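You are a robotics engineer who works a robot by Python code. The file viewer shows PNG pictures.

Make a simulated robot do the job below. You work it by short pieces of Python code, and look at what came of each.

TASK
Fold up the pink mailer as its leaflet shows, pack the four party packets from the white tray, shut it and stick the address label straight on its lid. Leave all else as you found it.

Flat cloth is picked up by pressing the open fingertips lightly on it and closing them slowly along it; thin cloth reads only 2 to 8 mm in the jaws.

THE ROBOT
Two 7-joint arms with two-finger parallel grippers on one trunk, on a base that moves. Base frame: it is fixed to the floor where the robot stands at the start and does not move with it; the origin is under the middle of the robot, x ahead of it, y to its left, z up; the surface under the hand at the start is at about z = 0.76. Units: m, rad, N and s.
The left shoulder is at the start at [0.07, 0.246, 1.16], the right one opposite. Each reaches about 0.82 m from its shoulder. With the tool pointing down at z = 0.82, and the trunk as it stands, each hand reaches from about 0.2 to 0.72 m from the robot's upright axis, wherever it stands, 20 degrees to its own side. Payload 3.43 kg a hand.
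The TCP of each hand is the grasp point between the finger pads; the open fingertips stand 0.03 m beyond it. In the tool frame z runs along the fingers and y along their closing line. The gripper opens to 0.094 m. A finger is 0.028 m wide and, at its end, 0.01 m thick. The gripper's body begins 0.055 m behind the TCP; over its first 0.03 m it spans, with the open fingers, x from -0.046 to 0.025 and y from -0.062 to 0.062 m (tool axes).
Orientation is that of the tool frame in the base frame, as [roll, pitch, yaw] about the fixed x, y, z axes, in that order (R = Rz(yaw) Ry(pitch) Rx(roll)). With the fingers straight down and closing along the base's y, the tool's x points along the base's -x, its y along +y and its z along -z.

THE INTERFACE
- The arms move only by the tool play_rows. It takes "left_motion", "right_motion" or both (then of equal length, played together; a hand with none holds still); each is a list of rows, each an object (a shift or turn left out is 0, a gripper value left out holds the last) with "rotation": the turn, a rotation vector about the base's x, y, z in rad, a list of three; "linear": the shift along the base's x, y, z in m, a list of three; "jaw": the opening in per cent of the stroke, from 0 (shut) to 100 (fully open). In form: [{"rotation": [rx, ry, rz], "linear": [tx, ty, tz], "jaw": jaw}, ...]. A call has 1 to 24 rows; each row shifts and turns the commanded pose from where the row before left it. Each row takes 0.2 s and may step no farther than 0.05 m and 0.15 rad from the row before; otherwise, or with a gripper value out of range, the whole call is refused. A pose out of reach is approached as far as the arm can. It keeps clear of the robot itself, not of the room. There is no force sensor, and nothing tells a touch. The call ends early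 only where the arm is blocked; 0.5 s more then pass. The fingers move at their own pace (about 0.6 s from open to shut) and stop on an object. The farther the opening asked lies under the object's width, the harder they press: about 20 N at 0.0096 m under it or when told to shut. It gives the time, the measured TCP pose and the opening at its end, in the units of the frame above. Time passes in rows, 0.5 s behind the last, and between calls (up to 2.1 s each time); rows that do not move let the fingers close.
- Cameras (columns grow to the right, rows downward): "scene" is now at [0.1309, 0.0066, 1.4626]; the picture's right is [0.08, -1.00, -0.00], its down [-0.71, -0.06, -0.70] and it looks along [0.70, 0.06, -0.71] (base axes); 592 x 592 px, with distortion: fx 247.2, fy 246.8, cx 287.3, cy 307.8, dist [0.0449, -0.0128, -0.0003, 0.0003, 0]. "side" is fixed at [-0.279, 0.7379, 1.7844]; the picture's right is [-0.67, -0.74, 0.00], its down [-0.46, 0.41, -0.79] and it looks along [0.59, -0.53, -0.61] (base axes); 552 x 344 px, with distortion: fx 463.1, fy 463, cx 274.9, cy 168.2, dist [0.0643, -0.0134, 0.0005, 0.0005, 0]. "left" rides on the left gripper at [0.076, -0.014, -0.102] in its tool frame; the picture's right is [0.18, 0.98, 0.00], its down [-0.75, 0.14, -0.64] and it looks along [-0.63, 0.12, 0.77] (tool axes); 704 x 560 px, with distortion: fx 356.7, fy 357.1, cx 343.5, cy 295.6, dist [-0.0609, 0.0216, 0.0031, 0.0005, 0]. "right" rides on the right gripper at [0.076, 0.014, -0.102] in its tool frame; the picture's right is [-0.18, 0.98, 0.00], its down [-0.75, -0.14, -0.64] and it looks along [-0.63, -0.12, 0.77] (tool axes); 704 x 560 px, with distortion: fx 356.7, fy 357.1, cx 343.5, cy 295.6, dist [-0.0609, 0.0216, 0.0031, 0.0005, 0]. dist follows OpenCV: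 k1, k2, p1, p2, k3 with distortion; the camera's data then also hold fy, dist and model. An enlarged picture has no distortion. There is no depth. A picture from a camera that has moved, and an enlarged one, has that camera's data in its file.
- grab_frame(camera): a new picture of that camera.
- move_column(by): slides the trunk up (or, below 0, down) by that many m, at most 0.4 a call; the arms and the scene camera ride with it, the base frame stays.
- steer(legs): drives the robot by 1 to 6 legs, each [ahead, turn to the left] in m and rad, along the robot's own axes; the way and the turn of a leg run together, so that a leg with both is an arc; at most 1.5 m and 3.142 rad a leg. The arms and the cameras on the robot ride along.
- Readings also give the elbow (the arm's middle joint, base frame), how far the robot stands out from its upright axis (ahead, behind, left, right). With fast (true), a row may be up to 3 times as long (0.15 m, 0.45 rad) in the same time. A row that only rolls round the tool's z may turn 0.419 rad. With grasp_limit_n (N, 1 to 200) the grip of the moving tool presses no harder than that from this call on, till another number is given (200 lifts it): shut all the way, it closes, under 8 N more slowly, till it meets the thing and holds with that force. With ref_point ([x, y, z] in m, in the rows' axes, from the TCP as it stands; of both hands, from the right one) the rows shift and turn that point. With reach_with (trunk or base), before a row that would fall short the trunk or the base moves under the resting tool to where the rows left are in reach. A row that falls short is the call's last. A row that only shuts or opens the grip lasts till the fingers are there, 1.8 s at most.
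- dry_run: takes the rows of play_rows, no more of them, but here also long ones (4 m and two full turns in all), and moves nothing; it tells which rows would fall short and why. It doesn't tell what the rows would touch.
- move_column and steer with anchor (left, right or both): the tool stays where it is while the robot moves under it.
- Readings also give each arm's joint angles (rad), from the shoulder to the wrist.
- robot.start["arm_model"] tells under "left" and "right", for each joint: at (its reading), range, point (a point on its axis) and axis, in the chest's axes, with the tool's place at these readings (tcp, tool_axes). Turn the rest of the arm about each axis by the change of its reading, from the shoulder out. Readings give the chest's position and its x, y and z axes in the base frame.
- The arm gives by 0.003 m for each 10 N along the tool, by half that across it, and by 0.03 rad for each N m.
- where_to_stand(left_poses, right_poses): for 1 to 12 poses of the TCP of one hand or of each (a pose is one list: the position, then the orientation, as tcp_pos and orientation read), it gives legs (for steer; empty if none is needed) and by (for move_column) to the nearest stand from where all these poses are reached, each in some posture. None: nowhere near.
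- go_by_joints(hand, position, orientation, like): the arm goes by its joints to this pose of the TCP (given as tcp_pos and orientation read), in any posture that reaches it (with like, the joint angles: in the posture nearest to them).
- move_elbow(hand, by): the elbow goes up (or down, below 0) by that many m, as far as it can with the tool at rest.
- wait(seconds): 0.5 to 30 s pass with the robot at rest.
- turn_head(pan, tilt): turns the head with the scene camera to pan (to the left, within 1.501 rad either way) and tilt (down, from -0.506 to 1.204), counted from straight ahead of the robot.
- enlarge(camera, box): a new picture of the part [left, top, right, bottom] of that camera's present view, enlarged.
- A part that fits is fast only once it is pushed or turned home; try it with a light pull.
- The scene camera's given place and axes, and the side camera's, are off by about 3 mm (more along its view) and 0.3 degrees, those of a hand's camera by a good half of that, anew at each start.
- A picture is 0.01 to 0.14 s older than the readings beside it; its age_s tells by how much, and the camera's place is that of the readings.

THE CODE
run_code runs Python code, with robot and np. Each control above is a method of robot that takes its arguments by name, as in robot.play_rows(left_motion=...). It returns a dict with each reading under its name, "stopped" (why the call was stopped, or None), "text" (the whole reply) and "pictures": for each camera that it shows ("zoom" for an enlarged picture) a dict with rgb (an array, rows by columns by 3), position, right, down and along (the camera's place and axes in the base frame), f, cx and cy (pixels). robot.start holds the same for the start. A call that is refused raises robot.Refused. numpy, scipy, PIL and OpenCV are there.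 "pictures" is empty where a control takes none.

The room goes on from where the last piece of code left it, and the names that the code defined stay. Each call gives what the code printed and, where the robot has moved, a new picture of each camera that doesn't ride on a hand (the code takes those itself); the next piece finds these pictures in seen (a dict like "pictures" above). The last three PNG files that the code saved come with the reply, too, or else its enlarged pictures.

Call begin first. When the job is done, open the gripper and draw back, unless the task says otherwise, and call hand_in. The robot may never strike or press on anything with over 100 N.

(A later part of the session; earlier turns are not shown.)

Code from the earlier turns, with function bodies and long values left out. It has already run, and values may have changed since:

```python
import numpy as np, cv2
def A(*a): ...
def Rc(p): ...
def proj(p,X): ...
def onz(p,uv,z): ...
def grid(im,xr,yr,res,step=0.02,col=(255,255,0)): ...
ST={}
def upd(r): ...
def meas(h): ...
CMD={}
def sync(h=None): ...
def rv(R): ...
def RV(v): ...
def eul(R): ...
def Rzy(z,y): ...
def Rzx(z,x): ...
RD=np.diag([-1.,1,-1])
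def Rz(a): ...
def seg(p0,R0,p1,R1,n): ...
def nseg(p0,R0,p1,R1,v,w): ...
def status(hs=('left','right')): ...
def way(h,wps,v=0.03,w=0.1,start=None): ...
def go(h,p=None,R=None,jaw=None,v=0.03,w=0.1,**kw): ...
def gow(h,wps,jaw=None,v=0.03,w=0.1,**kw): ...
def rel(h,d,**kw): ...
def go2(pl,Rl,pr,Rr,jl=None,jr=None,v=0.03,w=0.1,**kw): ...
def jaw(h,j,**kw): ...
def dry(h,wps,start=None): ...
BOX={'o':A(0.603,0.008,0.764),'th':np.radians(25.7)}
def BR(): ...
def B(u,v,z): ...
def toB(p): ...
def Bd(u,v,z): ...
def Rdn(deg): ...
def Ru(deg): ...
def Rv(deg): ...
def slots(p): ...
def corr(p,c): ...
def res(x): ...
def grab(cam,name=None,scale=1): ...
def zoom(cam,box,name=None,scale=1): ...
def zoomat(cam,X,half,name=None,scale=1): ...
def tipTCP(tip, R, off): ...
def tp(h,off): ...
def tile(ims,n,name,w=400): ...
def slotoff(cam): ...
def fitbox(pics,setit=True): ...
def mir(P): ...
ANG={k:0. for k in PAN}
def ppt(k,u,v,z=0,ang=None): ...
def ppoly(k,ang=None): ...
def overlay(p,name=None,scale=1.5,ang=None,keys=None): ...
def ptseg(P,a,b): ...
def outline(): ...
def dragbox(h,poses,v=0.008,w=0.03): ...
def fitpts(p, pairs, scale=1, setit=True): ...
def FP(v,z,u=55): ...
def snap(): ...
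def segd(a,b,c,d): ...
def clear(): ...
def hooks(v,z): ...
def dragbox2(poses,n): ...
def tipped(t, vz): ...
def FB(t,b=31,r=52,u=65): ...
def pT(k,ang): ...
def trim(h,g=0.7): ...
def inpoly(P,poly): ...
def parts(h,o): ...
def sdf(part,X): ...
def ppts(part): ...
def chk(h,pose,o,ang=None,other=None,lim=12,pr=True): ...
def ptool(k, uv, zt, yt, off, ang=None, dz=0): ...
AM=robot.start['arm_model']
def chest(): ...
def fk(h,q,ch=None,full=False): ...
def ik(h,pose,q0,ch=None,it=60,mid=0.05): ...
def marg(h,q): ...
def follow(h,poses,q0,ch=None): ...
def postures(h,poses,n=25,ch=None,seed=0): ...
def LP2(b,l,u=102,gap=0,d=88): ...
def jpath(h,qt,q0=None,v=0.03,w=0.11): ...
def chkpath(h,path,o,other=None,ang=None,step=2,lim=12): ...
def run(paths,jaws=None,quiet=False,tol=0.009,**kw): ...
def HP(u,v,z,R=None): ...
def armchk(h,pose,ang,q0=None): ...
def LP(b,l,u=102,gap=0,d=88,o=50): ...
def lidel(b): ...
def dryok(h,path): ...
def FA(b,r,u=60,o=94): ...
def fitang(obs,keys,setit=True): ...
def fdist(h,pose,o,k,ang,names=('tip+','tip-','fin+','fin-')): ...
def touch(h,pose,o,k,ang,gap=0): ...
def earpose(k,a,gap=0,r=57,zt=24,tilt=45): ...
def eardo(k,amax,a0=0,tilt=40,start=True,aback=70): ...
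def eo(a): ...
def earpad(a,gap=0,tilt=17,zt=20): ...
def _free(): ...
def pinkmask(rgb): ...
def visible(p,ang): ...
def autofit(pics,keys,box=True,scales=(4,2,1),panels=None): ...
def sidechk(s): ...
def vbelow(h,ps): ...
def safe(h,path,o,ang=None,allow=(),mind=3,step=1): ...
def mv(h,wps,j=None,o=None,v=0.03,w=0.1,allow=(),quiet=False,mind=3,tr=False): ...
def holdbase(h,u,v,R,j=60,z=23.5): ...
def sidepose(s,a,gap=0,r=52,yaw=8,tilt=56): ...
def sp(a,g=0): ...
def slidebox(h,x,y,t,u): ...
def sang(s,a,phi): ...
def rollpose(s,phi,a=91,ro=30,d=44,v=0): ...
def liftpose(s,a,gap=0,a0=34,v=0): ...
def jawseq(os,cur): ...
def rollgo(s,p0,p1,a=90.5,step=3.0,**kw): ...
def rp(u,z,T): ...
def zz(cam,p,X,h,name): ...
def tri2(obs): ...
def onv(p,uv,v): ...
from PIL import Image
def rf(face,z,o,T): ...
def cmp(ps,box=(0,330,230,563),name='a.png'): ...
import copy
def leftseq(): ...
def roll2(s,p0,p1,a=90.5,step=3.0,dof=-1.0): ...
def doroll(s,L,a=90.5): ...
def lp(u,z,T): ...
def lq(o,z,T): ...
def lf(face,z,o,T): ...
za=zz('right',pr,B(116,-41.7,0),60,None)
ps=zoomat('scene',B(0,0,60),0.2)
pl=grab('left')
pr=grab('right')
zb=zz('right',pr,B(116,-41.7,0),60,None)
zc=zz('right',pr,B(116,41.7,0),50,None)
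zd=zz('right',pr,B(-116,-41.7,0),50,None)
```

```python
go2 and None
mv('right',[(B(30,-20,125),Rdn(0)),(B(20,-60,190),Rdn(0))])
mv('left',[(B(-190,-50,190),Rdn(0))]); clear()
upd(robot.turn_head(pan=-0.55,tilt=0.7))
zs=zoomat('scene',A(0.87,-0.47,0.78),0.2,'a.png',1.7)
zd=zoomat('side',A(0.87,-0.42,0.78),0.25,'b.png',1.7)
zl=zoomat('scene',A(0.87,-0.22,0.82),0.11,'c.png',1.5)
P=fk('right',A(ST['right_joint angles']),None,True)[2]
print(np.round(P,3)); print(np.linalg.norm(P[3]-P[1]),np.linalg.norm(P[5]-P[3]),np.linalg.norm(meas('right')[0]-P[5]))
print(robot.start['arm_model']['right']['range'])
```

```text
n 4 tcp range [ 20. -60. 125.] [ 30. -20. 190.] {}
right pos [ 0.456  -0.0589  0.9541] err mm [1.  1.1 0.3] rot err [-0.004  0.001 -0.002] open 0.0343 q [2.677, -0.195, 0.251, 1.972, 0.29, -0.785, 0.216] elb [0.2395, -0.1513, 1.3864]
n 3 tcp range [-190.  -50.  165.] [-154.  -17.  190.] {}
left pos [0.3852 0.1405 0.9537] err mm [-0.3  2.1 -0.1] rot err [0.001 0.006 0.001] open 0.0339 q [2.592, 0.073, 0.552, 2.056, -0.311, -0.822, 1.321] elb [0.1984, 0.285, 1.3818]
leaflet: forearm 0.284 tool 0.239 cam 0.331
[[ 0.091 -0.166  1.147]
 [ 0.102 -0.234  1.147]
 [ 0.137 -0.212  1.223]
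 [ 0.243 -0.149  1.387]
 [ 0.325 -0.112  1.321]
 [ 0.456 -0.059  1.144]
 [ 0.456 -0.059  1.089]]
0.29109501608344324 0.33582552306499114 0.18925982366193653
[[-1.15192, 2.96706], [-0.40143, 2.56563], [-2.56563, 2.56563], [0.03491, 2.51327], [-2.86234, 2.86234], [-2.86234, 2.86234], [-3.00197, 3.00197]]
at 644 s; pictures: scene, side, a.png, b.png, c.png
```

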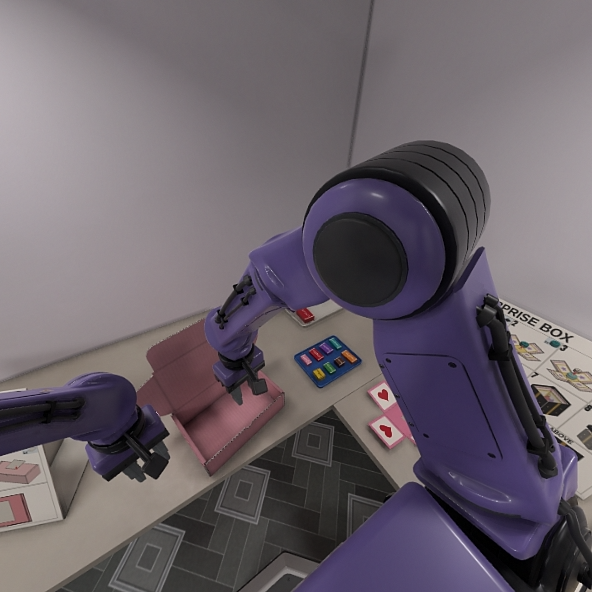

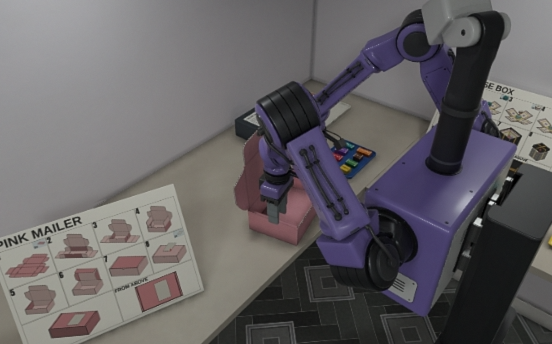

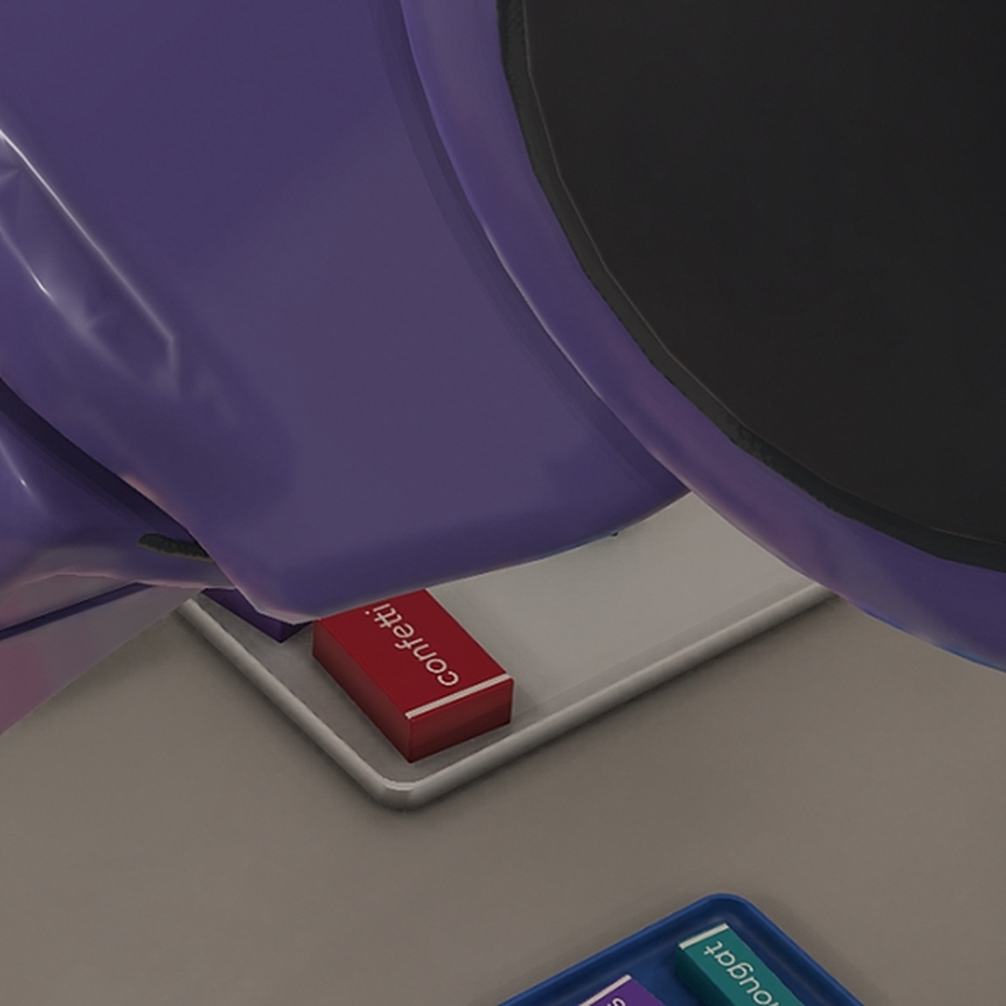

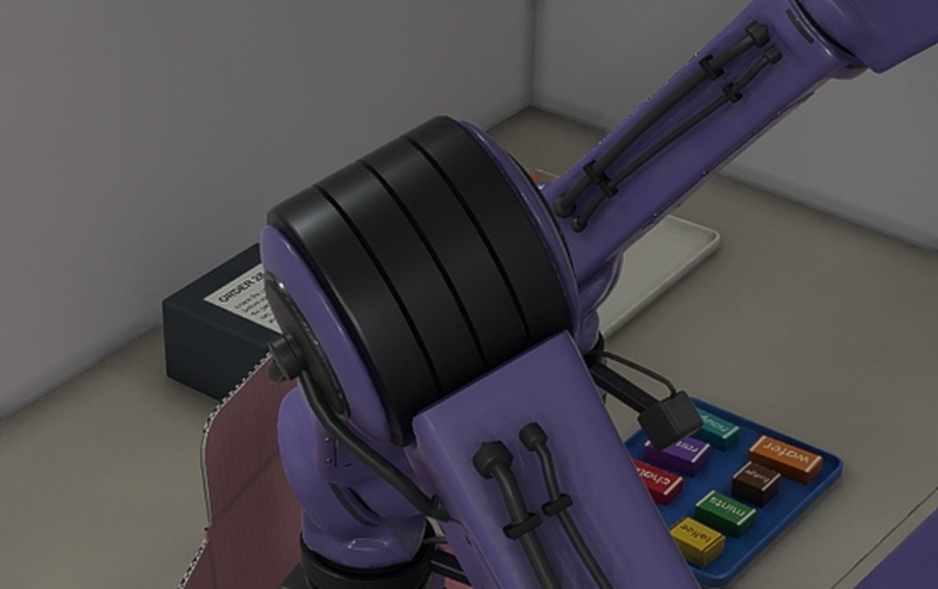

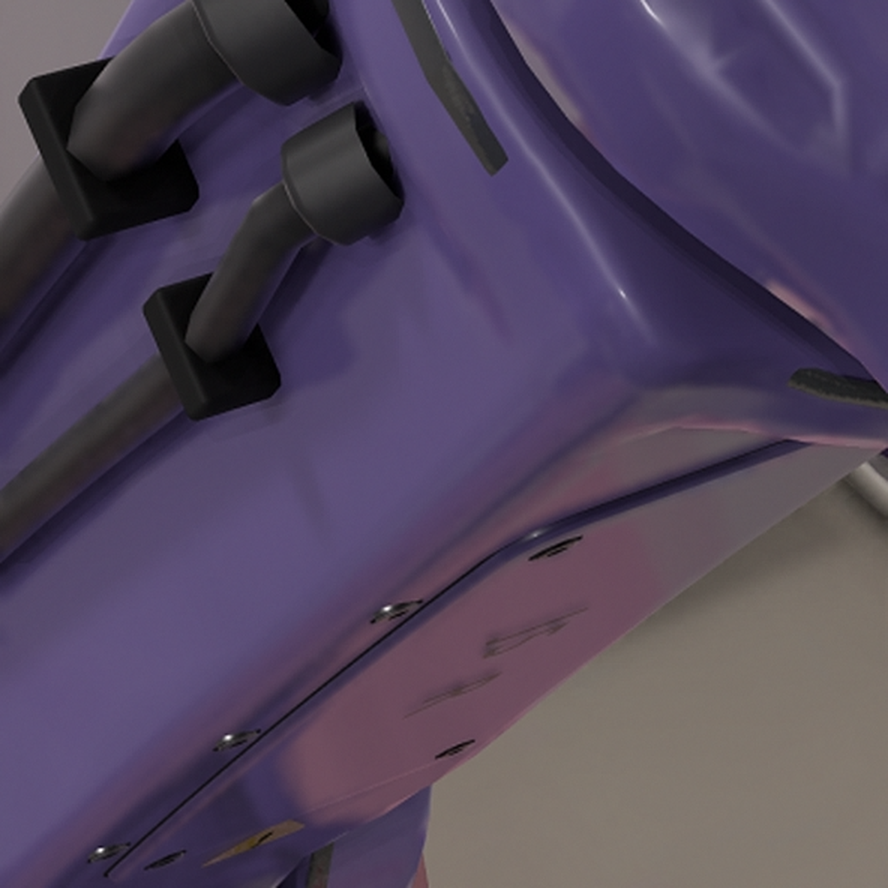

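```python
def Rw(yaw=0,tilt=0):
    # world-based: tool down, camera behind (toward -dir), dir = yaw deg from +x; tilt>0 points the fingers toward dir
    return Rz(np.radians(yaw))@RV(A(0,-np.radians(tilt),0))@RD
print(np.round(RD,2), np.round(Rw(0,20),2))
path=way('right',[(A(0.47,-0.22,0.97),Rw(0,0)),(A(0.62,-0.38,0.95),Rw(-15,5))])
safe('right',path,34); run({'right':path},{'right':90}); trim('right')
r=upd(robot.move_elbow(hand='left',by=-0.15)); print(r['text'][:300]); clear()
pr=grab('right','a.png',1.5); T1=pr
T1z=zoomat('right',A(0.87,-0.47,0.78),0.17,'b.png',1.7)
T1d=zoomat('side',A(0.87,-0.42,0.78),0.22,'c.png',1.9)
```

```text
[[-1.  0.  0.]
 [ 0.  1.  0.]
 [ 0.  0. -1.]] [[-0.94  0.    0.34]
 [ 0.    1.    0.  ]
 [-0.34  0.   -0.94]]
n 14 tcp range [  46. -106.  186.] [379. -27. 206.] {}
right pos [ 0.6191 -0.3787  0.9509] err mm [-0.9  1.3  0.9] rot err [ 0.003  0.004 -0.005] open 0.0851 q [2.332, 0.293, -0.311, 1.365, 0.307, -0.988, 0.229] elb [0.3294, -0.2938, 1.319]
t: 649.0
left_tcp_pos: [0.3851, 0.14, 0.9542]
left_orientation: [3.139, -0.003, -2.754]
left_opening: 0.0339
left_joint angles: [1.953, 0.611, 1.182, 2.058, -0.913, -1.532, 2.042]
left_elbow: [0.2425, 0.4291, 1.2314]
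right_tcp_pos: [0.6191, -0.3789, 0.9504]
right_orientation: [3.14, 0.083, 2.875]
ri
leaflet: forearm 0.28 tool 0.239 cam 0.332
at 649 s; pictures: scene, side, a.png, b.png, c.png
```

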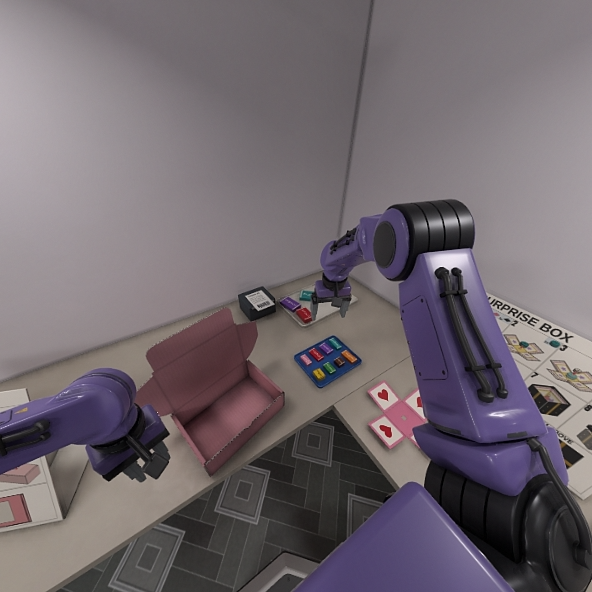

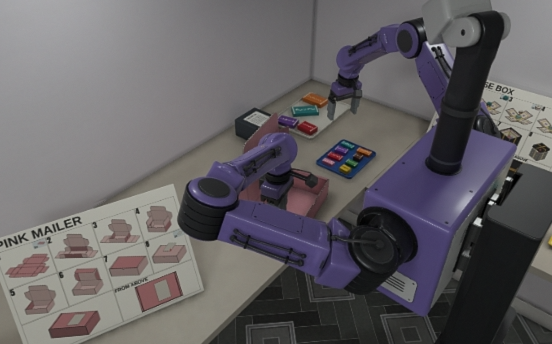

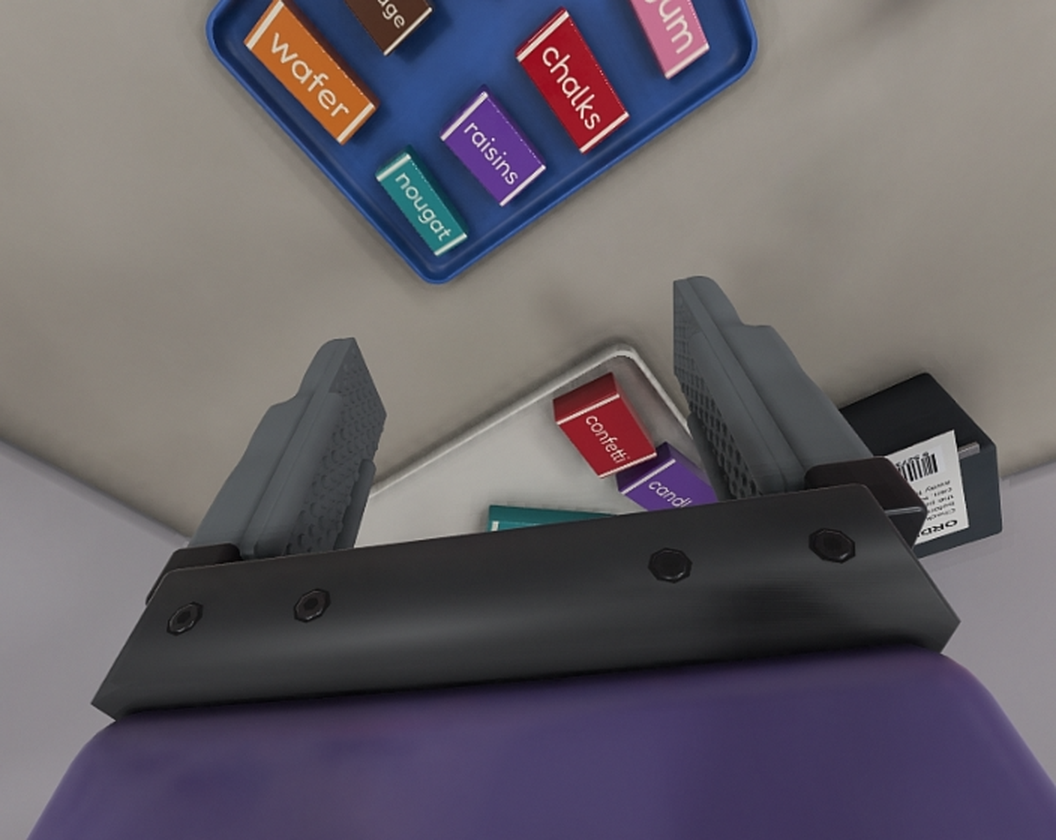

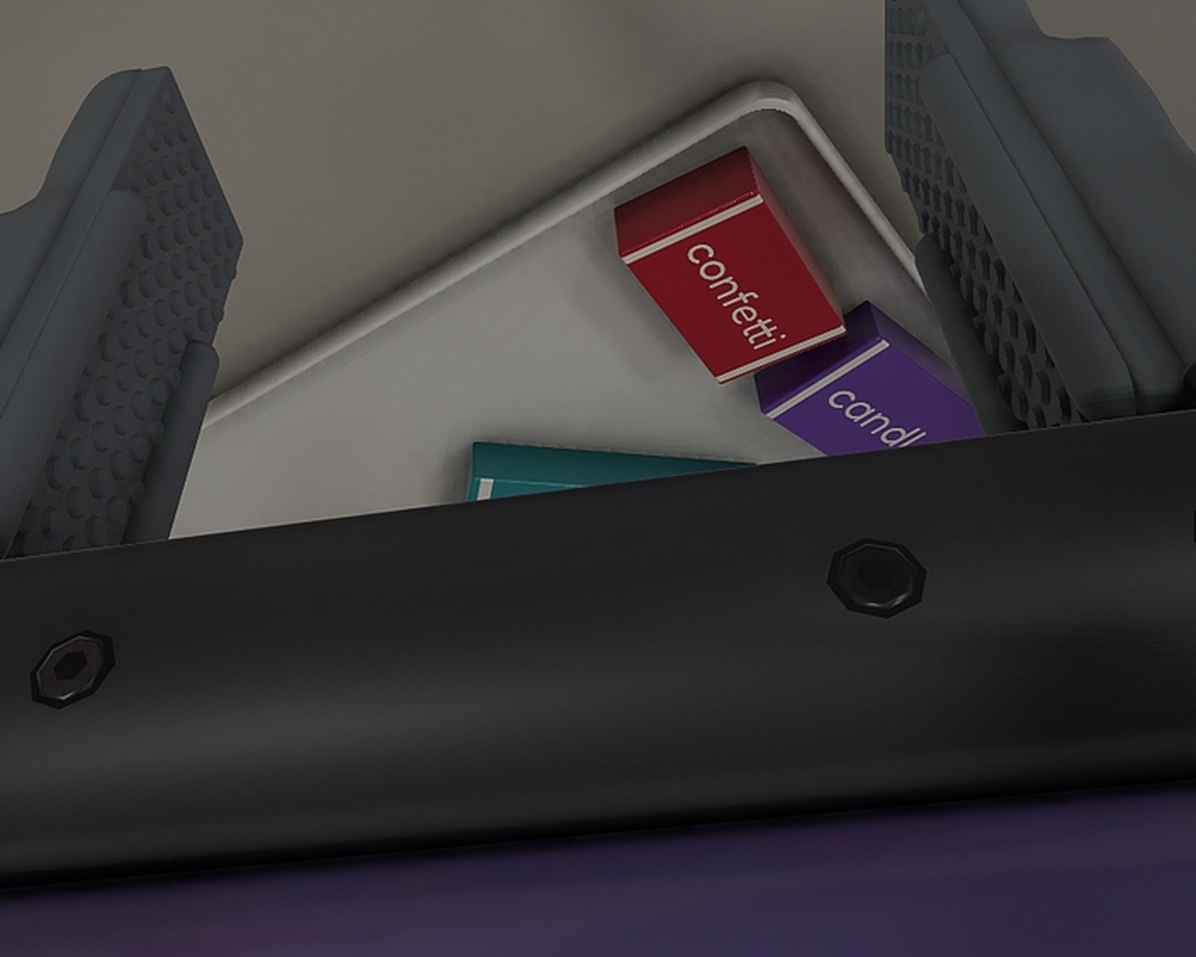

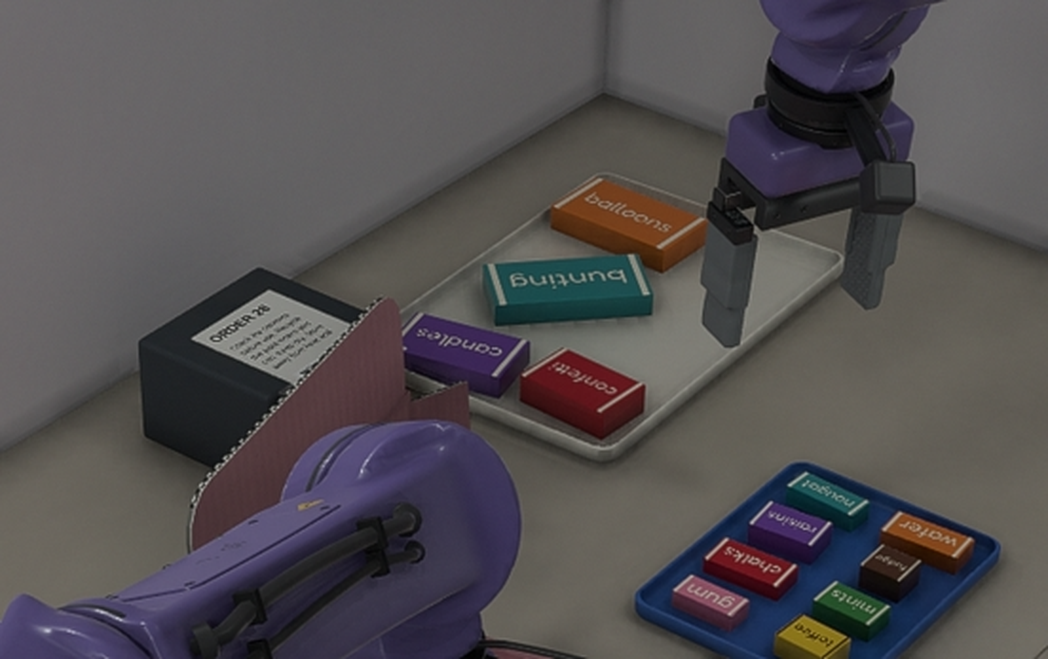

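```python
mv('right',[(A(0.72,-0.41,0.98),Rw(-12,32))])
T2=zoomat('right',A(0.88,-0.47,0.78),0.17,'a.png',1.7)
T2l=zoomat('right',A(0.89,-0.23,0.82),0.12,'b.png',1.5)
T2d=zoomat('side',A(0.89,-0.47,0.78),0.16,'c.png',1.9)
```

```text
n 5 tcp range [391. -11. 193.] [444.  54. 216.] {}
right pos [ 0.7199 -0.4095  0.98  ] err mm [-0.1  0.5  0. ] rot err [-0.007  0.002 -0.002] open 0.0851 q [2.272, 0.346, -0.271, 1.236, 0.199, -0.503, -0.007] elb [0.3425, -0.3036, 1.3005]
at 651 s; pictures: scene, side, a.png, b.png, c.png
```

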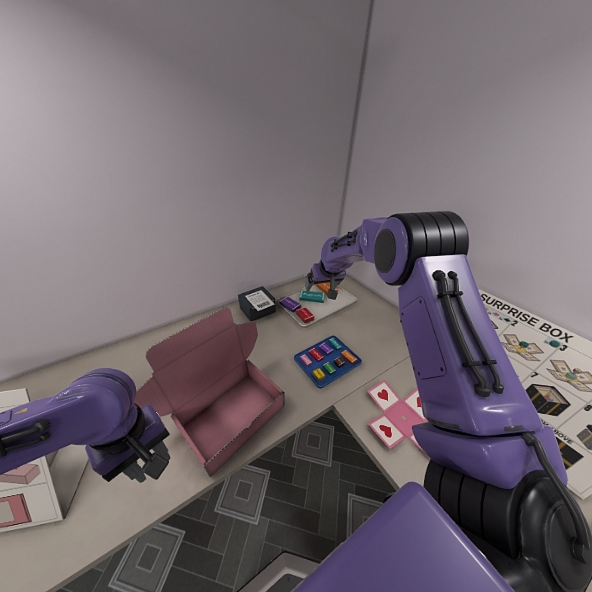

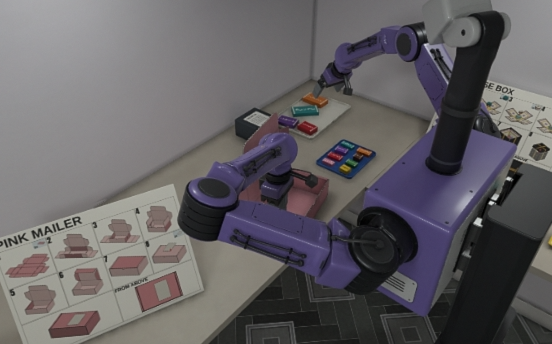

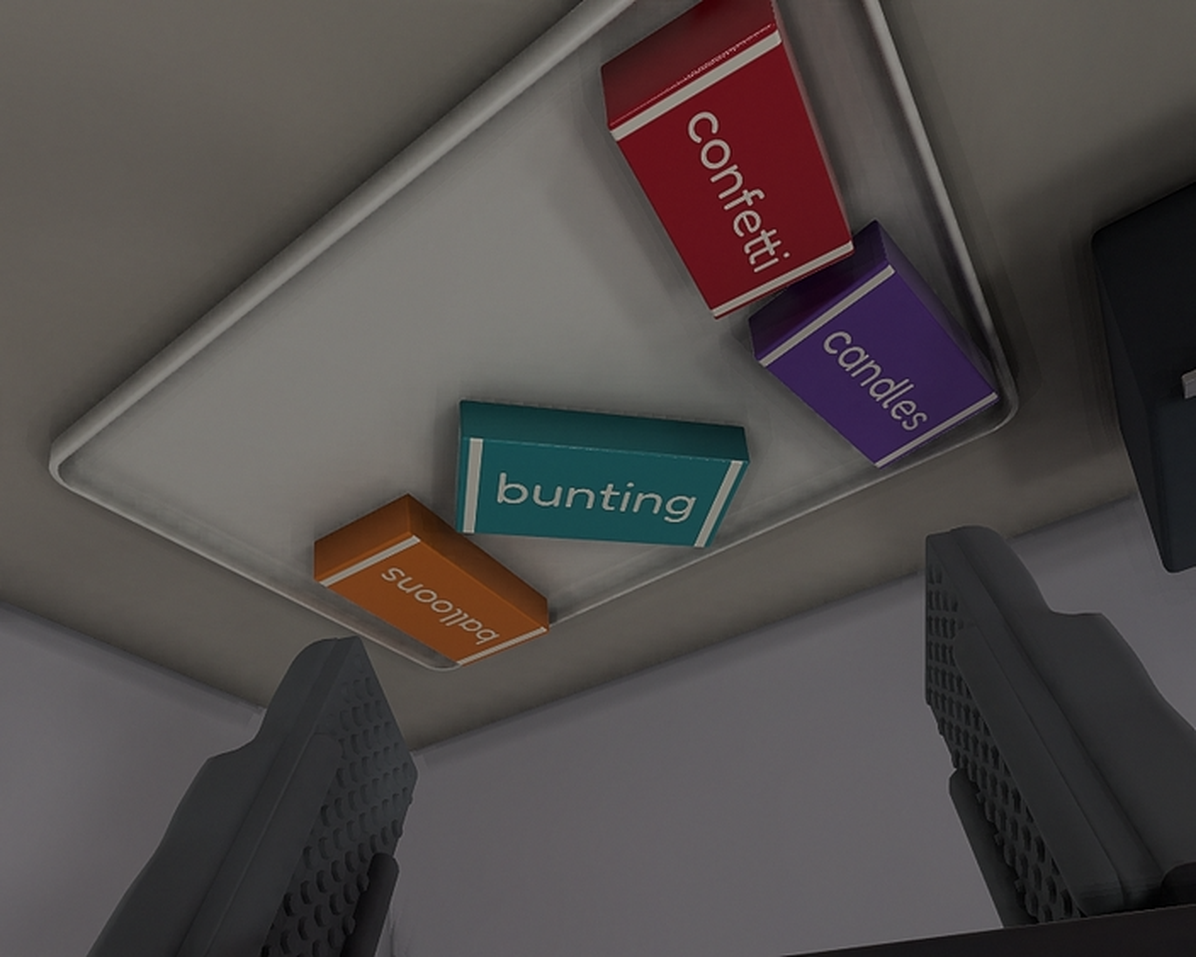

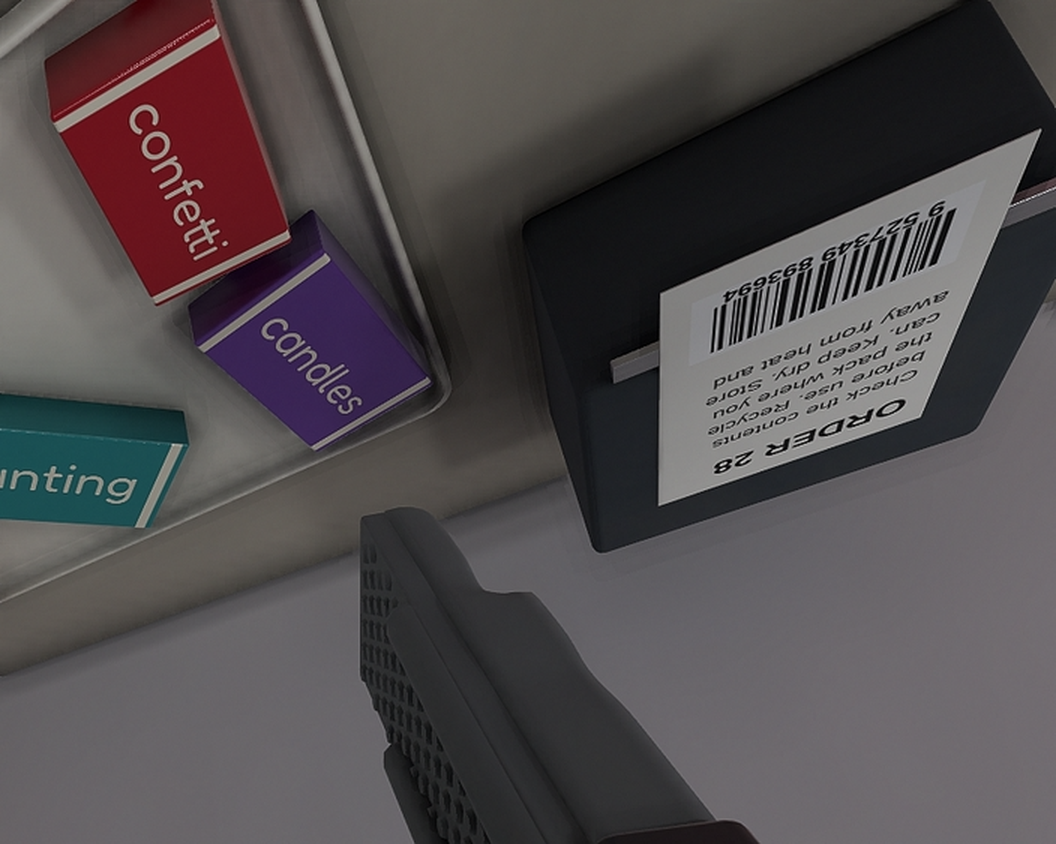

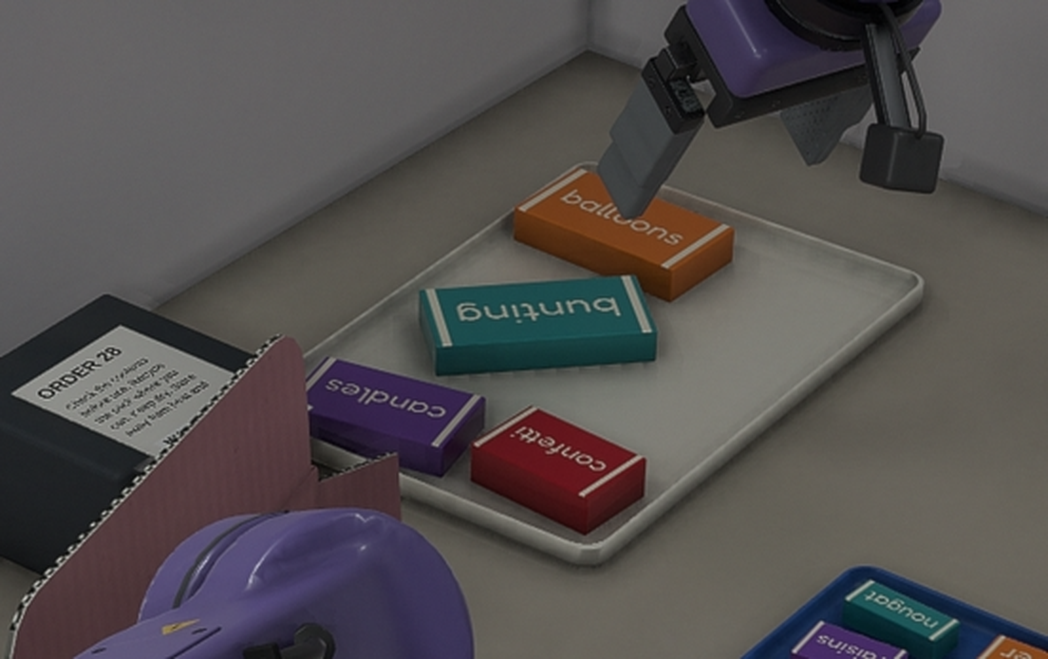

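```python
from scipy.optimize import least_squares
# corner code (a,b,t): a=+1 far along long axis, b=+1 left of it, t=1 top
def cub(x,c):
    cx,cy,yw,L,W,z0,z1=x; a,b,t=c
    return A(cx+a*L/2*np.cos(yw)-b*W/2*np.sin(yw),cy+a*L/2*np.sin(yw)+b*W/2*np.cos(yw),z1 if t else z0)
def fitcub(obs,x0):
    def res(x):
        r=[]
        for p,sc,w,L in obs:
            for c,uv in L:
                r+=list((np.ravel(proj(p,cub(x,c)))-(A(*uv)+0.5)/sc+0.5)/p['f']*np.linalg.norm(cub(x,c)-p['position'])*1000*w)
        return r
    s=least_squares(res,x0); return s.x,np.abs(s.fun).max()
PK={}
D={'confetti':([((-1,-1,1),(608,128)),((-1,1,1),(776,22)),((1,1,1),(853,250)),((1,-1,1),(717,319)),((-1,-1,0),(601,68))],
               [((-1,-1,1),(646,457)),((-1,1,1),(587,500)),((1,1,1),(472,443)),((1,-1,1),(531,405)),((-1,1,0),(587,533))],(0.8,-0.39,0.1)),
   'candles':([((-1,-1,1),(756,359)),((-1,1,1),(888,260)),((1,1,1),(998,398)),((1,-1,1),(881,467)),((-1,1,0),(876,221)),((-1,-1,0),(749,318))],
              [((-1,-1,1),(485,397)),((-1,1,1),(440,449)),((1,-1,1),(328,357)),((-1,1,0),(441,476))],(0.89,-0.36,0.3)),
   'bunting':([((-1,1,1),(460,437)),((1,1,1),(749,461)),((1,-1,1),(706,548)),((-1,-1,1),(456,532)),((-1,1,0),(461,401)),((1,1,0),(744,427))],
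              [((-1,1,1),(657,331)),((1,1,1),(435,346)),((1,-1,1),(418,290)),((-1,-1,1),(636,275)),((1,1,0),(436,375)),((-1,1,0),(656,360))],(0.9,-0.47,1.0)),
   'balloons':([((-1,-1,1),(315,580)),((-1,1,1),(411,533)),((1,1,1),(550,628)),((1,-1,1),(464,666)),((-1,1,0),(408,494)),((-1,-1,0),(315,542))],
               [((-1,-1,1),(733,229)),((-1,1,1),(670,271)),((1,1,1),(514,208)),((1,-1,1),(578,168)),((-1,1,0),(670,301))],(0.94,-0.57,0.1))}
for k,(a,b,g) in D.items():
    x,e=fitcub([(T2,1.7,1,a),(T2d,1.9,0.6,b)],[*g,0.08,0.05,0.766,0.79]); PK[k]=x; print(k,x[:2].round(4),round(np.degrees(x[2]),1),(x[3:5]*1000).round(1),x[5:].round(4),round(e,1))
for nm,a,b in [('tray near-right',(52,455),(922,277)),('tray far-right',(445,669),(588,163))]:
    print(nm,tri2([(T2,A(*a)/1.7),(T2d,A(*b)/1.9)]))
print(tri2([(T1z,A(775,95)/1.7),(T2d,A(592,548)/1.9)]), onz(T2,A(1014,410)/1.7,0.774))
for nm,a,b in [('label far-left',(918,416),(11,391)),('label far-right',(659,505),(121,325)),('disp far-right',(595,552),(107,294))]:
    print(nm,tri2([(T2l,A(*a)/1.5),(T2d,A(*b)/1.9)]))
```

```text
confetti [ 0.7954 -0.3939] 6.9 [66.8 43.5] [0.7706 0.7914] 2.9
candles [ 0.884  -0.3674] 21.8 [81.4 48. ] [0.7718 0.7877] 2.4
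bunting [ 0.8938 -0.479 ] 55.8 [106.6  54. ] [0.7732 0.789 ] 2.2
balloons [ 0.9195 -0.5663] 9.2 [93.1 52.7] [0.779  0.7966] 2.5
tray near-right (array([ 0.7912, -0.6451,  0.7832]), [np.float64(3.9), np.float64(3.9)])
tray far-right (array([ 0.9726, -0.597 ,  0.7937]), [np.float64(1.4), np.float64(1.4)])
(array([ 0.7382, -0.3612,  0.7783]), [np.float64(2.0), np.float64(2.0)]) [[ 0.941  -0.3221  0.774 ]]
label far-left (array([ 0.9383, -0.1894,  0.8391]), [np.float64(0.5), np.float64(0.5)])
label far-right (array([ 0.9486, -0.2628,  0.8403]), [np.float64(1.0), np.float64(1.0)])
disp far-right (array([ 0.9784, -0.2792,  0.8372]), [np.float64(0.9), np.float64(0.9)])
at 651 s; pictures: none, as the robot has not moved
```

```python
from scipy.spatial.transform import Rotation as Rot
def pose6(p,R): return [float(a) for a in p]+[float(a) for a in Rot.from_matrix(R).as_euler('xyz')]
G={'confetti':(A(0.795,-0.394,0.797),Rw(7,10)),'candles':(A(0.884,-0.367,0.797),Rw(22,10)),'bunting':(A(0.894,-0.479,0.797),Rw(56,0)),'balloons':(A(0.921,-0.568,0.797),Rw(9,22))}
r=robot.where_to_stand(right_poses=[pose6(*g) for g in G.values()]); print(r['text'])
r=robot.where_to_stand(right_poses=[pose6(*g) for g in G.values()]+[pose6(B(0,0,40),Rdn(0)),pose6(B(0,0,130),Rdn(0))]); print(r['text'])
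upd(robot.turn_head(pan=-0.3,tilt=1.2))
grab('scene','a.png',1.7)
zoom('side',[300,100,552,344],'b.png',1.6)
print(ST['robot x, y, heading'] if 'robot x, y, heading' in ST else list(ST))
```

```text
legs: [[0.0, -0.644], [0.375, 0.0], [0.0, 0.644]]
by: 0.0
legs: [[0.0, -0.588], [0.2704, 0.0], [0.0, 1.112]]
by: -0.1
[-0.0019, 0.0016, 0.144]
at 652 s; pictures: scene, side, a.png, b.png
```

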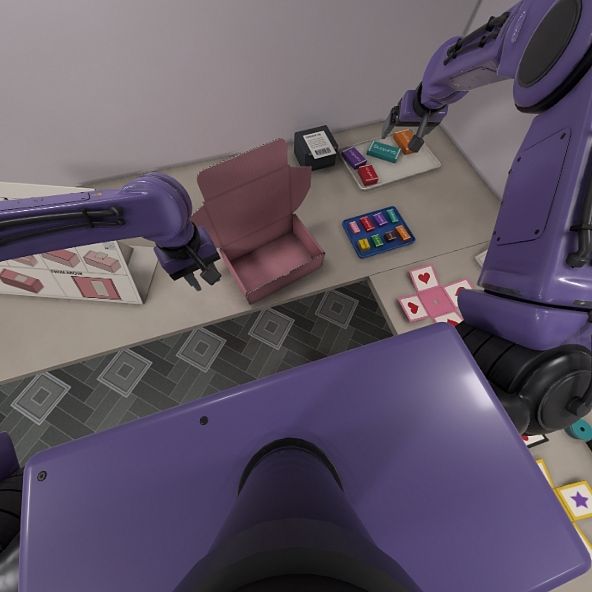

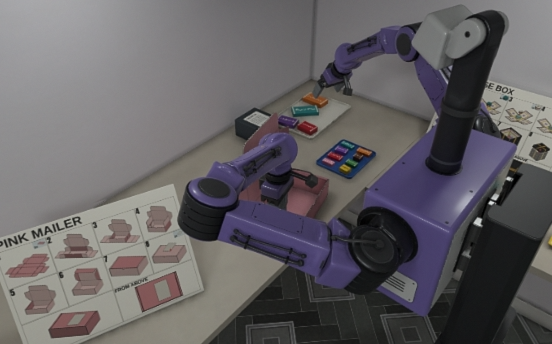

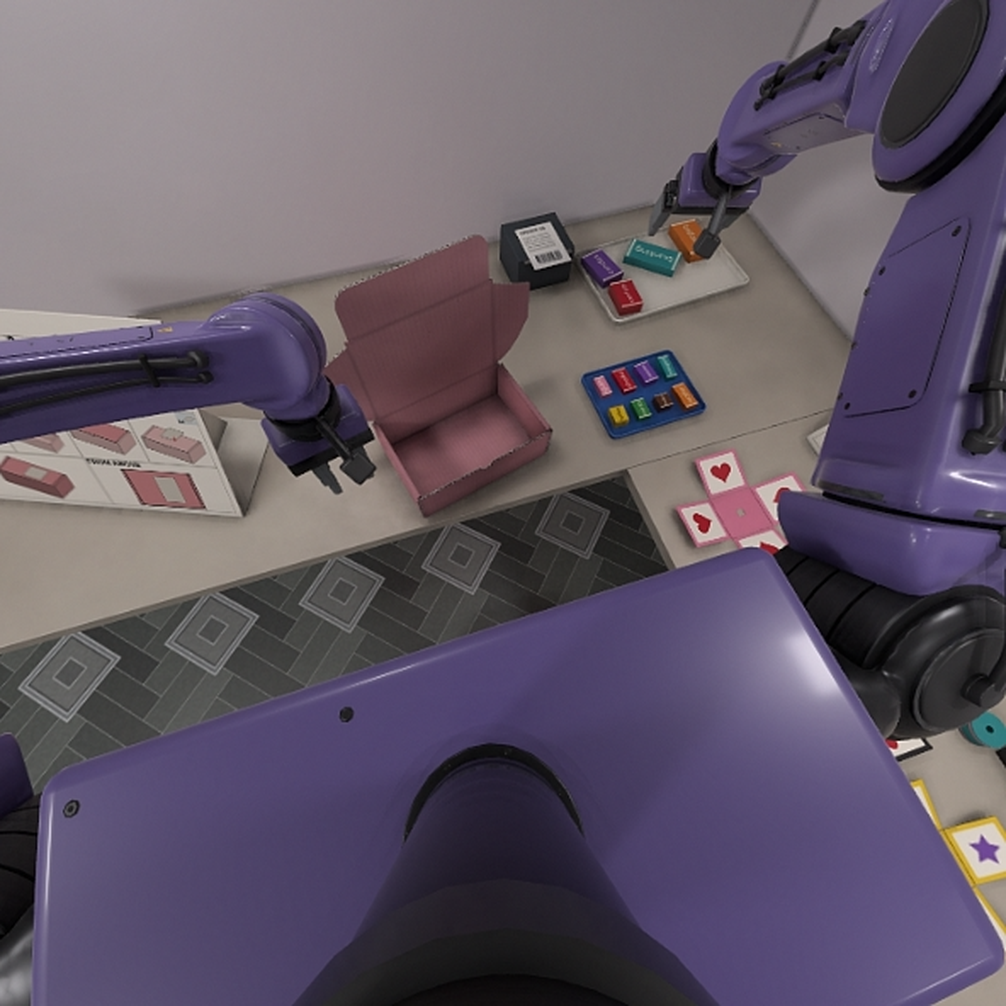

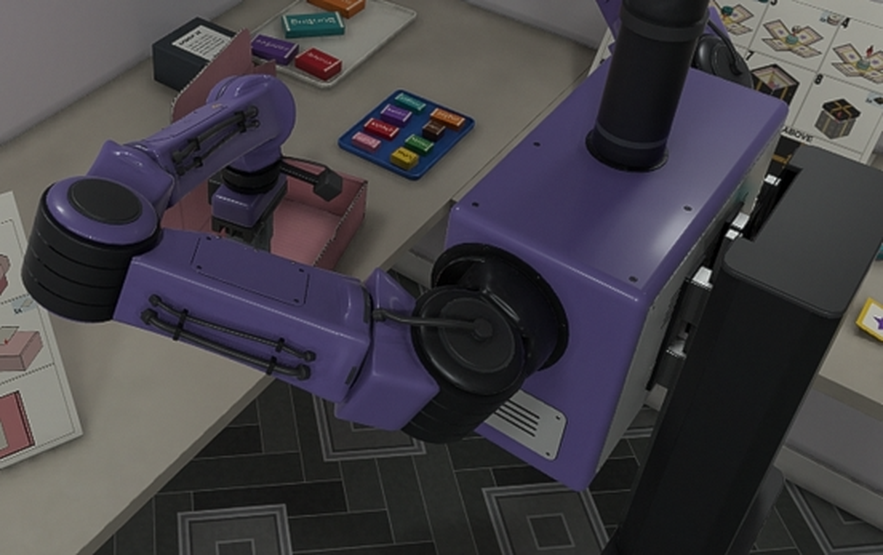

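```python
c0,C0=chest(); print(c0,np.round(C0,3))
def vch(x,y,h,z=1.147):
    C=Rz(h) if C0[1,0]>0 else Rz(h).T
    return (A(x-0.006*np.cos(h),y-0.006*np.sin(h),z),C)
rgR=np.array(AM['right']['range']); rgL=np.array(AM['left']['range'])
def marg(h,q): 
    rg=rgR if h=='right' else rgL
    return float(np.min(np.minimum(q-rg[:,0],rg[:,1]-q)))
B0=copy.deepcopy(BOX); q0=A(ST['right_joint angles'])
for st in [(0.2,-0.06,0.6,1.10),(0.21,-0.09,0.45,1.10),(0.22,-0.1,0.3,1.10)]:
  ch=vch(*st); print('=== stand',st)
  for k,g in G.items():
    q,e=ik('right',g,q0,ch); print(k,'%.4f'%e,q.round(2),round(marg('right',q),2))
  for bx in [(0.503,-0.019,22),(0.60,-0.05,15)]:
    BOX['o'][:2]=bx[:2]; BOX['th']=np.radians(bx[2])
    for nm,ps in [('L',(B(-64,5,32),Rdn(0))),('Lup',(B(-64,-20,150),Rdn(0))),('M',(B(5,10,32),Ru(20)@Rdn(0))),('F',(B(45,-45,32),Rdn(0))),('Fup',(B(45,-45,150),Rdn(0)))]:
        q,e=ik('right',ps,q0,ch); P=fk('right',q,ch,True)[2]; loc=lambda X:(Rz(st[2]).T@(X-A(st[0],st[1],0))).round(2)
        print(bx,nm,'%.4f'%e,q.round(2),round(marg('right',q),2),'wrist',loc(P[5]),'cam',loc(ps[0]+ps[1]@A(0.076,0.014,-0.102)))
BOX.update(copy.deepcopy(B0)); print(np.round(Ru(20)@Rdn(0),2))
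```

```text
[-0.0039 -0.0009  1.1468] [[ 0.989 -0.148  0.   ]
 [ 0.148  0.989 -0.   ]
 [-0.     0.     1.   ]]
=== stand (0.2, -0.06, 0.6, 1.1)
confetti 0.0000 [ 2.74  0.77 -0.85  1.85 -0.02 -0.36 -0.41] 0.23
candles 0.0000 [ 2.5   0.86 -0.56  1.49 -0.01 -0.61 -0.47] 0.46
bunting 0.0001 [ 2.41  1.14 -0.39  1.03 -0.18 -1.1  -0.93] 0.56
balloons 0.0001 [ 2.71  1.37 -0.61  0.86 -0.08 -0.83 -0.57] 0.26
(0.503, -0.019, 22) L 0.0037 [ 2.6  -0.38  0.53  2.32  0.17 -0.19  0.8 ] 0.02 wrist [ 0.29 -0.08  0.99] cam [ 0.22 -0.05  0.9 ]
(0.503, -0.019, 22) Lup 0.0000 [ 2.95 -0.04  0.72  2.46 -0.05 -0.61  1.26] 0.02 wrist [ 0.27 -0.07  1.1 ] cam [ 0.2  -0.04  1.02]
(0.503, -0.019, 22) M 0.0589 [ 2.46 -0.15  0.52  2.49  0.69  0.68 -0.32] 0.02 wrist [ 0.25 -0.11  0.98] cam [ 0.18 -0.11  0.87]
(0.503, -0.019, 22) F 0.1186 [ 2.62 -0.17  0.38  2.49  0.43  0.13  0.14] 0.02 wrist [ 0.28 -0.15  1.  ] cam [ 0.15 -0.14  0.9 ]
(0.503, -0.019, 22) Fup 0.1395 [ 2.95  0.58  0.39  2.49 -0.73 -0.86  1.66] 0.02 wrist [ 0.31 -0.19  1.14] cam [ 0.15 -0.14  1.02]
(0.6, -0.05, 15) L 0.0000 [ 2.49 -0.26  0.2   2.23  0.41 -0.28  0.39] 0.14 wrist [ 0.36 -0.16  0.99] cam [ 0.29 -0.12  0.9 ]
(0.6, -0.05, 15) Lup 0.0000 [ 2.95 -0.13  0.32  2.38  0.27 -0.63  0.74] 0.02 wrist [ 0.34 -0.15  1.1 ] cam [ 0.27 -0.11  1.02]
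(0.6, -0.05, 15) M 0.0061 [ 2.48 -0.11  0.15  2.49  0.4   0.44 -0.1 ] 0.02 wrist [ 0.29 -0.2   0.97] cam [ 0.25 -0.18  0.87]
(0.6, -0.05, 15) F 0.0326 [2.54 0.   0.   2.49 0.25 0.01 0.09] 0.02 wrist [ 0.3  -0.25  0.99] cam [ 0.21 -0.21  0.9 ]
(0.6, -0.05, 15) Fup 0.0459 [ 2.95 -0.06  0.    2.49  0.28 -0.53  0.35] 0.02 wrist [ 0.32 -0.24  1.09] cam [ 0.21 -0.21  1.02]
=== stand (0.21, -0.09, 0.45, 1.1)
confetti 0.0000 [ 2.51  0.59 -0.52  1.87  0.03 -0.33 -0.31] 0.46
candles 0.0000 [ 2.29  0.64 -0.3   1.48  0.05 -0.6  -0.39] 0.68
bunting 0.0000 [ 2.16  0.9  -0.15  1.08 -0.12 -1.05 -0.86] 0.81
balloons 0.0000 [ 2.26  1.12 -0.25  1.02  0.02 -0.7  -0.55] 0.7
(0.503, -0.019, 22) L 0.0033 [ 2.49 -0.38  0.67  2.11 -0.35 -0.38  1.34] 0.02 wrist [ 0.31 -0.    0.99] cam [0.23 0.02 0.9 ]
(0.503, -0.019, 22) Lup 0.0000 [ 2.94 -0.25  0.83  2.24  0.21 -0.68  1.07] 0.02 wrist [0.28 0.   1.1 ] cam [0.2  0.02 1.02]
(0.503, -0.019, 22) M 0.0002 [ 2.55 -0.38  0.67  2.41  0.95  0.46 -0.39] 0.02 wrist [ 0.24 -0.06  0.97] cam [ 0.2  -0.05  0.87]
(0.503, -0.019, 22) F 0.0019 [ 2.64 -0.37  0.56  2.49  0.4  -0.04  0.34] 0.02 wrist [ 0.25 -0.1   0.99] cam [ 0.17 -0.09  0.9 ]
(0.503, -0.019, 22) Fup 0.0564 [ 2.94  0.17  0.68  2.49 -0.35 -0.64  1.33] 0.02 wrist [ 0.27 -0.09  1.13] cam [ 0.17 -0.09  1.02]
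(0.6, -0.05, 15) L 0.0000 [ 2.46 -0.38  0.36  2.02  0.25 -0.42  0.67] 0.02 wrist [ 0.39 -0.07  0.99] cam [ 0.31 -0.04  0.9 ]
(0.6, -0.05, 15) Lup 0.0001 [ 2.92 -0.35  0.46  2.17  0.53 -0.74  0.64] 0.05 wrist [ 0.36 -0.07  1.1 ] cam [ 0.29 -0.04  1.02]
(0.6, -0.05, 15) M 0.0000 [ 2.53 -0.38  0.33  2.33  0.58  0.23 -0.01] 0.02 wrist [ 0.31 -0.13  0.97] cam [ 0.28 -0.11  0.87]
(0.6, -0.05, 15) F 0.0000 [ 2.53 -0.21  0.23  2.39  0.34 -0.14  0.23] 0.12 wrist [ 0.32 -0.17  0.99] cam [ 0.24 -0.14  0.9 ]
(0.6, -0.05, 15) Fup 0.0100 [ 2.95  0.02  0.3   2.48  0.01 -0.6   0.76] 0.02 wrist [ 0.32 -0.17  1.1 ] cam [ 0.24 -0.14  1.02]
=== stand (0.22, -0.1, 0.3, 1.1)
confetti 0.0000 [ 2.37  0.42 -0.31  1.81  0.07 -0.36 -0.23] 0.59
candles 0.0000 [ 2.16  0.46 -0.13  1.4   0.08 -0.64 -0.32] 0.81
bunting 0.0000 [ 2.    0.7   0.01  1.01 -0.06 -1.09 -0.82] 0.97
balloons 0.0000 [ 2.05  0.9  -0.06  1.    0.09 -0.68 -0.52] 0.92
(0.503, -0.019, 22) L 0.0000 [ 2.36 -0.38  0.8   1.96 -0.61 -0.57  1.57] 0.02 wrist [0.29 0.06 0.99] cam [0.22 0.07 0.9 ]
(0.503, -0.019, 22) Lup 0.0000 [ 2.95 -0.36  0.93  2.1   0.28 -0.75  1.01] 0.02 wrist [0.27 0.06 1.1 ] cam [0.19 0.06 1.02]
(0.503, -0.019, 22) M 0.0000 [ 2.48 -0.37  0.77  2.28  1.13  0.55 -0.74] 0.03 wrist [ 0.24 -0.02  0.97] cam [ 0.2  -0.01  0.87]
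(0.503, -0.019, 22) F 0.0219 [ 2.66 -0.38  0.68  2.37  0.06 -0.15  0.72] 0.02 wrist [ 0.26 -0.05  1.  ] cam [ 0.18 -0.05  0.9 ]
(0.503, -0.019, 22) Fup 0.0000 [ 2.95 -0.05  0.8   2.45 -0.06 -0.61  1.05] 0.02 wrist [ 0.25 -0.05  1.1 ] cam [ 0.18 -0.05  1.02]
(0.6, -0.05, 15) L 0.0000 [ 2.38 -0.38  0.52  1.87 -0.11 -0.53  1.01] 0.02 wrist [ 0.39 -0.    0.99] cam [0.31 0.02 0.9 ]
(0.6, -0.05, 15) Lup 0.0001 [ 2.85 -0.38  0.61  2.01  0.42 -0.79  0.77] 0.02 wrist [0.36 0.   1.1 ] cam [0.28 0.02 1.02]
(0.6, -0.05, 15) M 0.0153 [ 2.52 -0.38  0.47  2.2   1.14  0.21 -0.6 ] 0.02 wrist [ 0.33 -0.07  0.98] cam [ 0.28 -0.05  0.87]
(0.6, -0.05, 15) F 0.0000 [ 2.55 -0.35  0.37  2.26  0.37 -0.25  0.3 ] 0.05 wrist [ 0.33 -0.11  0.99] cam [ 0.26 -0.09  0.9 ]
(0.6, -0.05, 15) Fup 0.0000 [ 2.95 -0.17  0.45  2.34  0.29 -0.64  0.57] 0.02 wrist [ 0.33 -0.11  1.1 ] cam [ 0.26 -0.09  1.02]
[[-0.87 -0.38  0.32]
 [-0.35  0.93  0.13]
 [-0.34  0.   -0.94]]
at 652 s; pictures: none, as the robot has not moved
```

```python
path=way('left',[(A(0.30,0.26,0.95),Rw(35,0)),(A(0.17,0.44,0.92),Rw(60,0)),(A(0.04,0.55,0.85),Rw(85,0))],v=0.04,w=0.12)
q=None
for p_ in path[::4]+[path[-1]]: q=armchk('left',p_,ANG,q)
safe('left',path,34); run({'left':path}); clear()
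mv('right',[(A(0.55,-0.36,0.97),Rw(0,8))])
upd(robot.turn_head(pan=-0.3,tilt=0.85)); print(ST['stands out'],ST['chest position'])
```

```text
e 0.0000 [ 1.99  0.74  1.14  2.17 -0.94 -1.53  2.08] elbow [-549.  -86.  467.] forearm {'leaflet': 281}
e 0.0092 [ 2.16  1.39  0.93  2.49 -1.02 -1.75  2.17] elbow [-686. -201.  410.] forearm {'leaflet': 303}
e 0.0449 [ 1.95  2.18  1.13  2.49 -1.08 -2.08  1.99] elbow [-706. -404.  319.] forearm {'leaflet': 380}
e 0.0000 [ 1.57  2.55  1.27  2.44 -1.31 -1.65  1.58] elbow [-663. -512.  375.] forearm {'leaflet': 467}
e 0.0000 [ 1.25  2.55  1.29  2.29 -1.33 -1.23  1.4 ] elbow [-661. -503.  445.] forearm {'leaflet': 512}
n 15 tcp range [-701. -216.   86.] [-226.  -58.  189.] {}
Traceback (most recent call last):
  File "code132", line 4, in <module>
    safe('left',path,34); run({'left':path}); clear()
    ~~~~^^^^^^^^^^^^^^^^
  File "code76", line 7, in safe
    dryok(h,path)
    ~~~~~^^^^^^^^
  File "code52", line 7, in dryok
    if 'every row is in reach' not in t: raise Exception(t)
                                         ^^^^^^^^^^^^^^^^^^
Exception: left hand would fall short: row 6, 7, 8, 9, 10, 11, 12, 13, 14, 15 (row 6: joint 4 at its end (1 is at the shoulder); short by 0.036 m and 0.07 rad; another posture of the arm reaches the last pose; with reach_with the robot looks for a place from which the rows are in reach)
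at 652 s; pictures: scene, side
```

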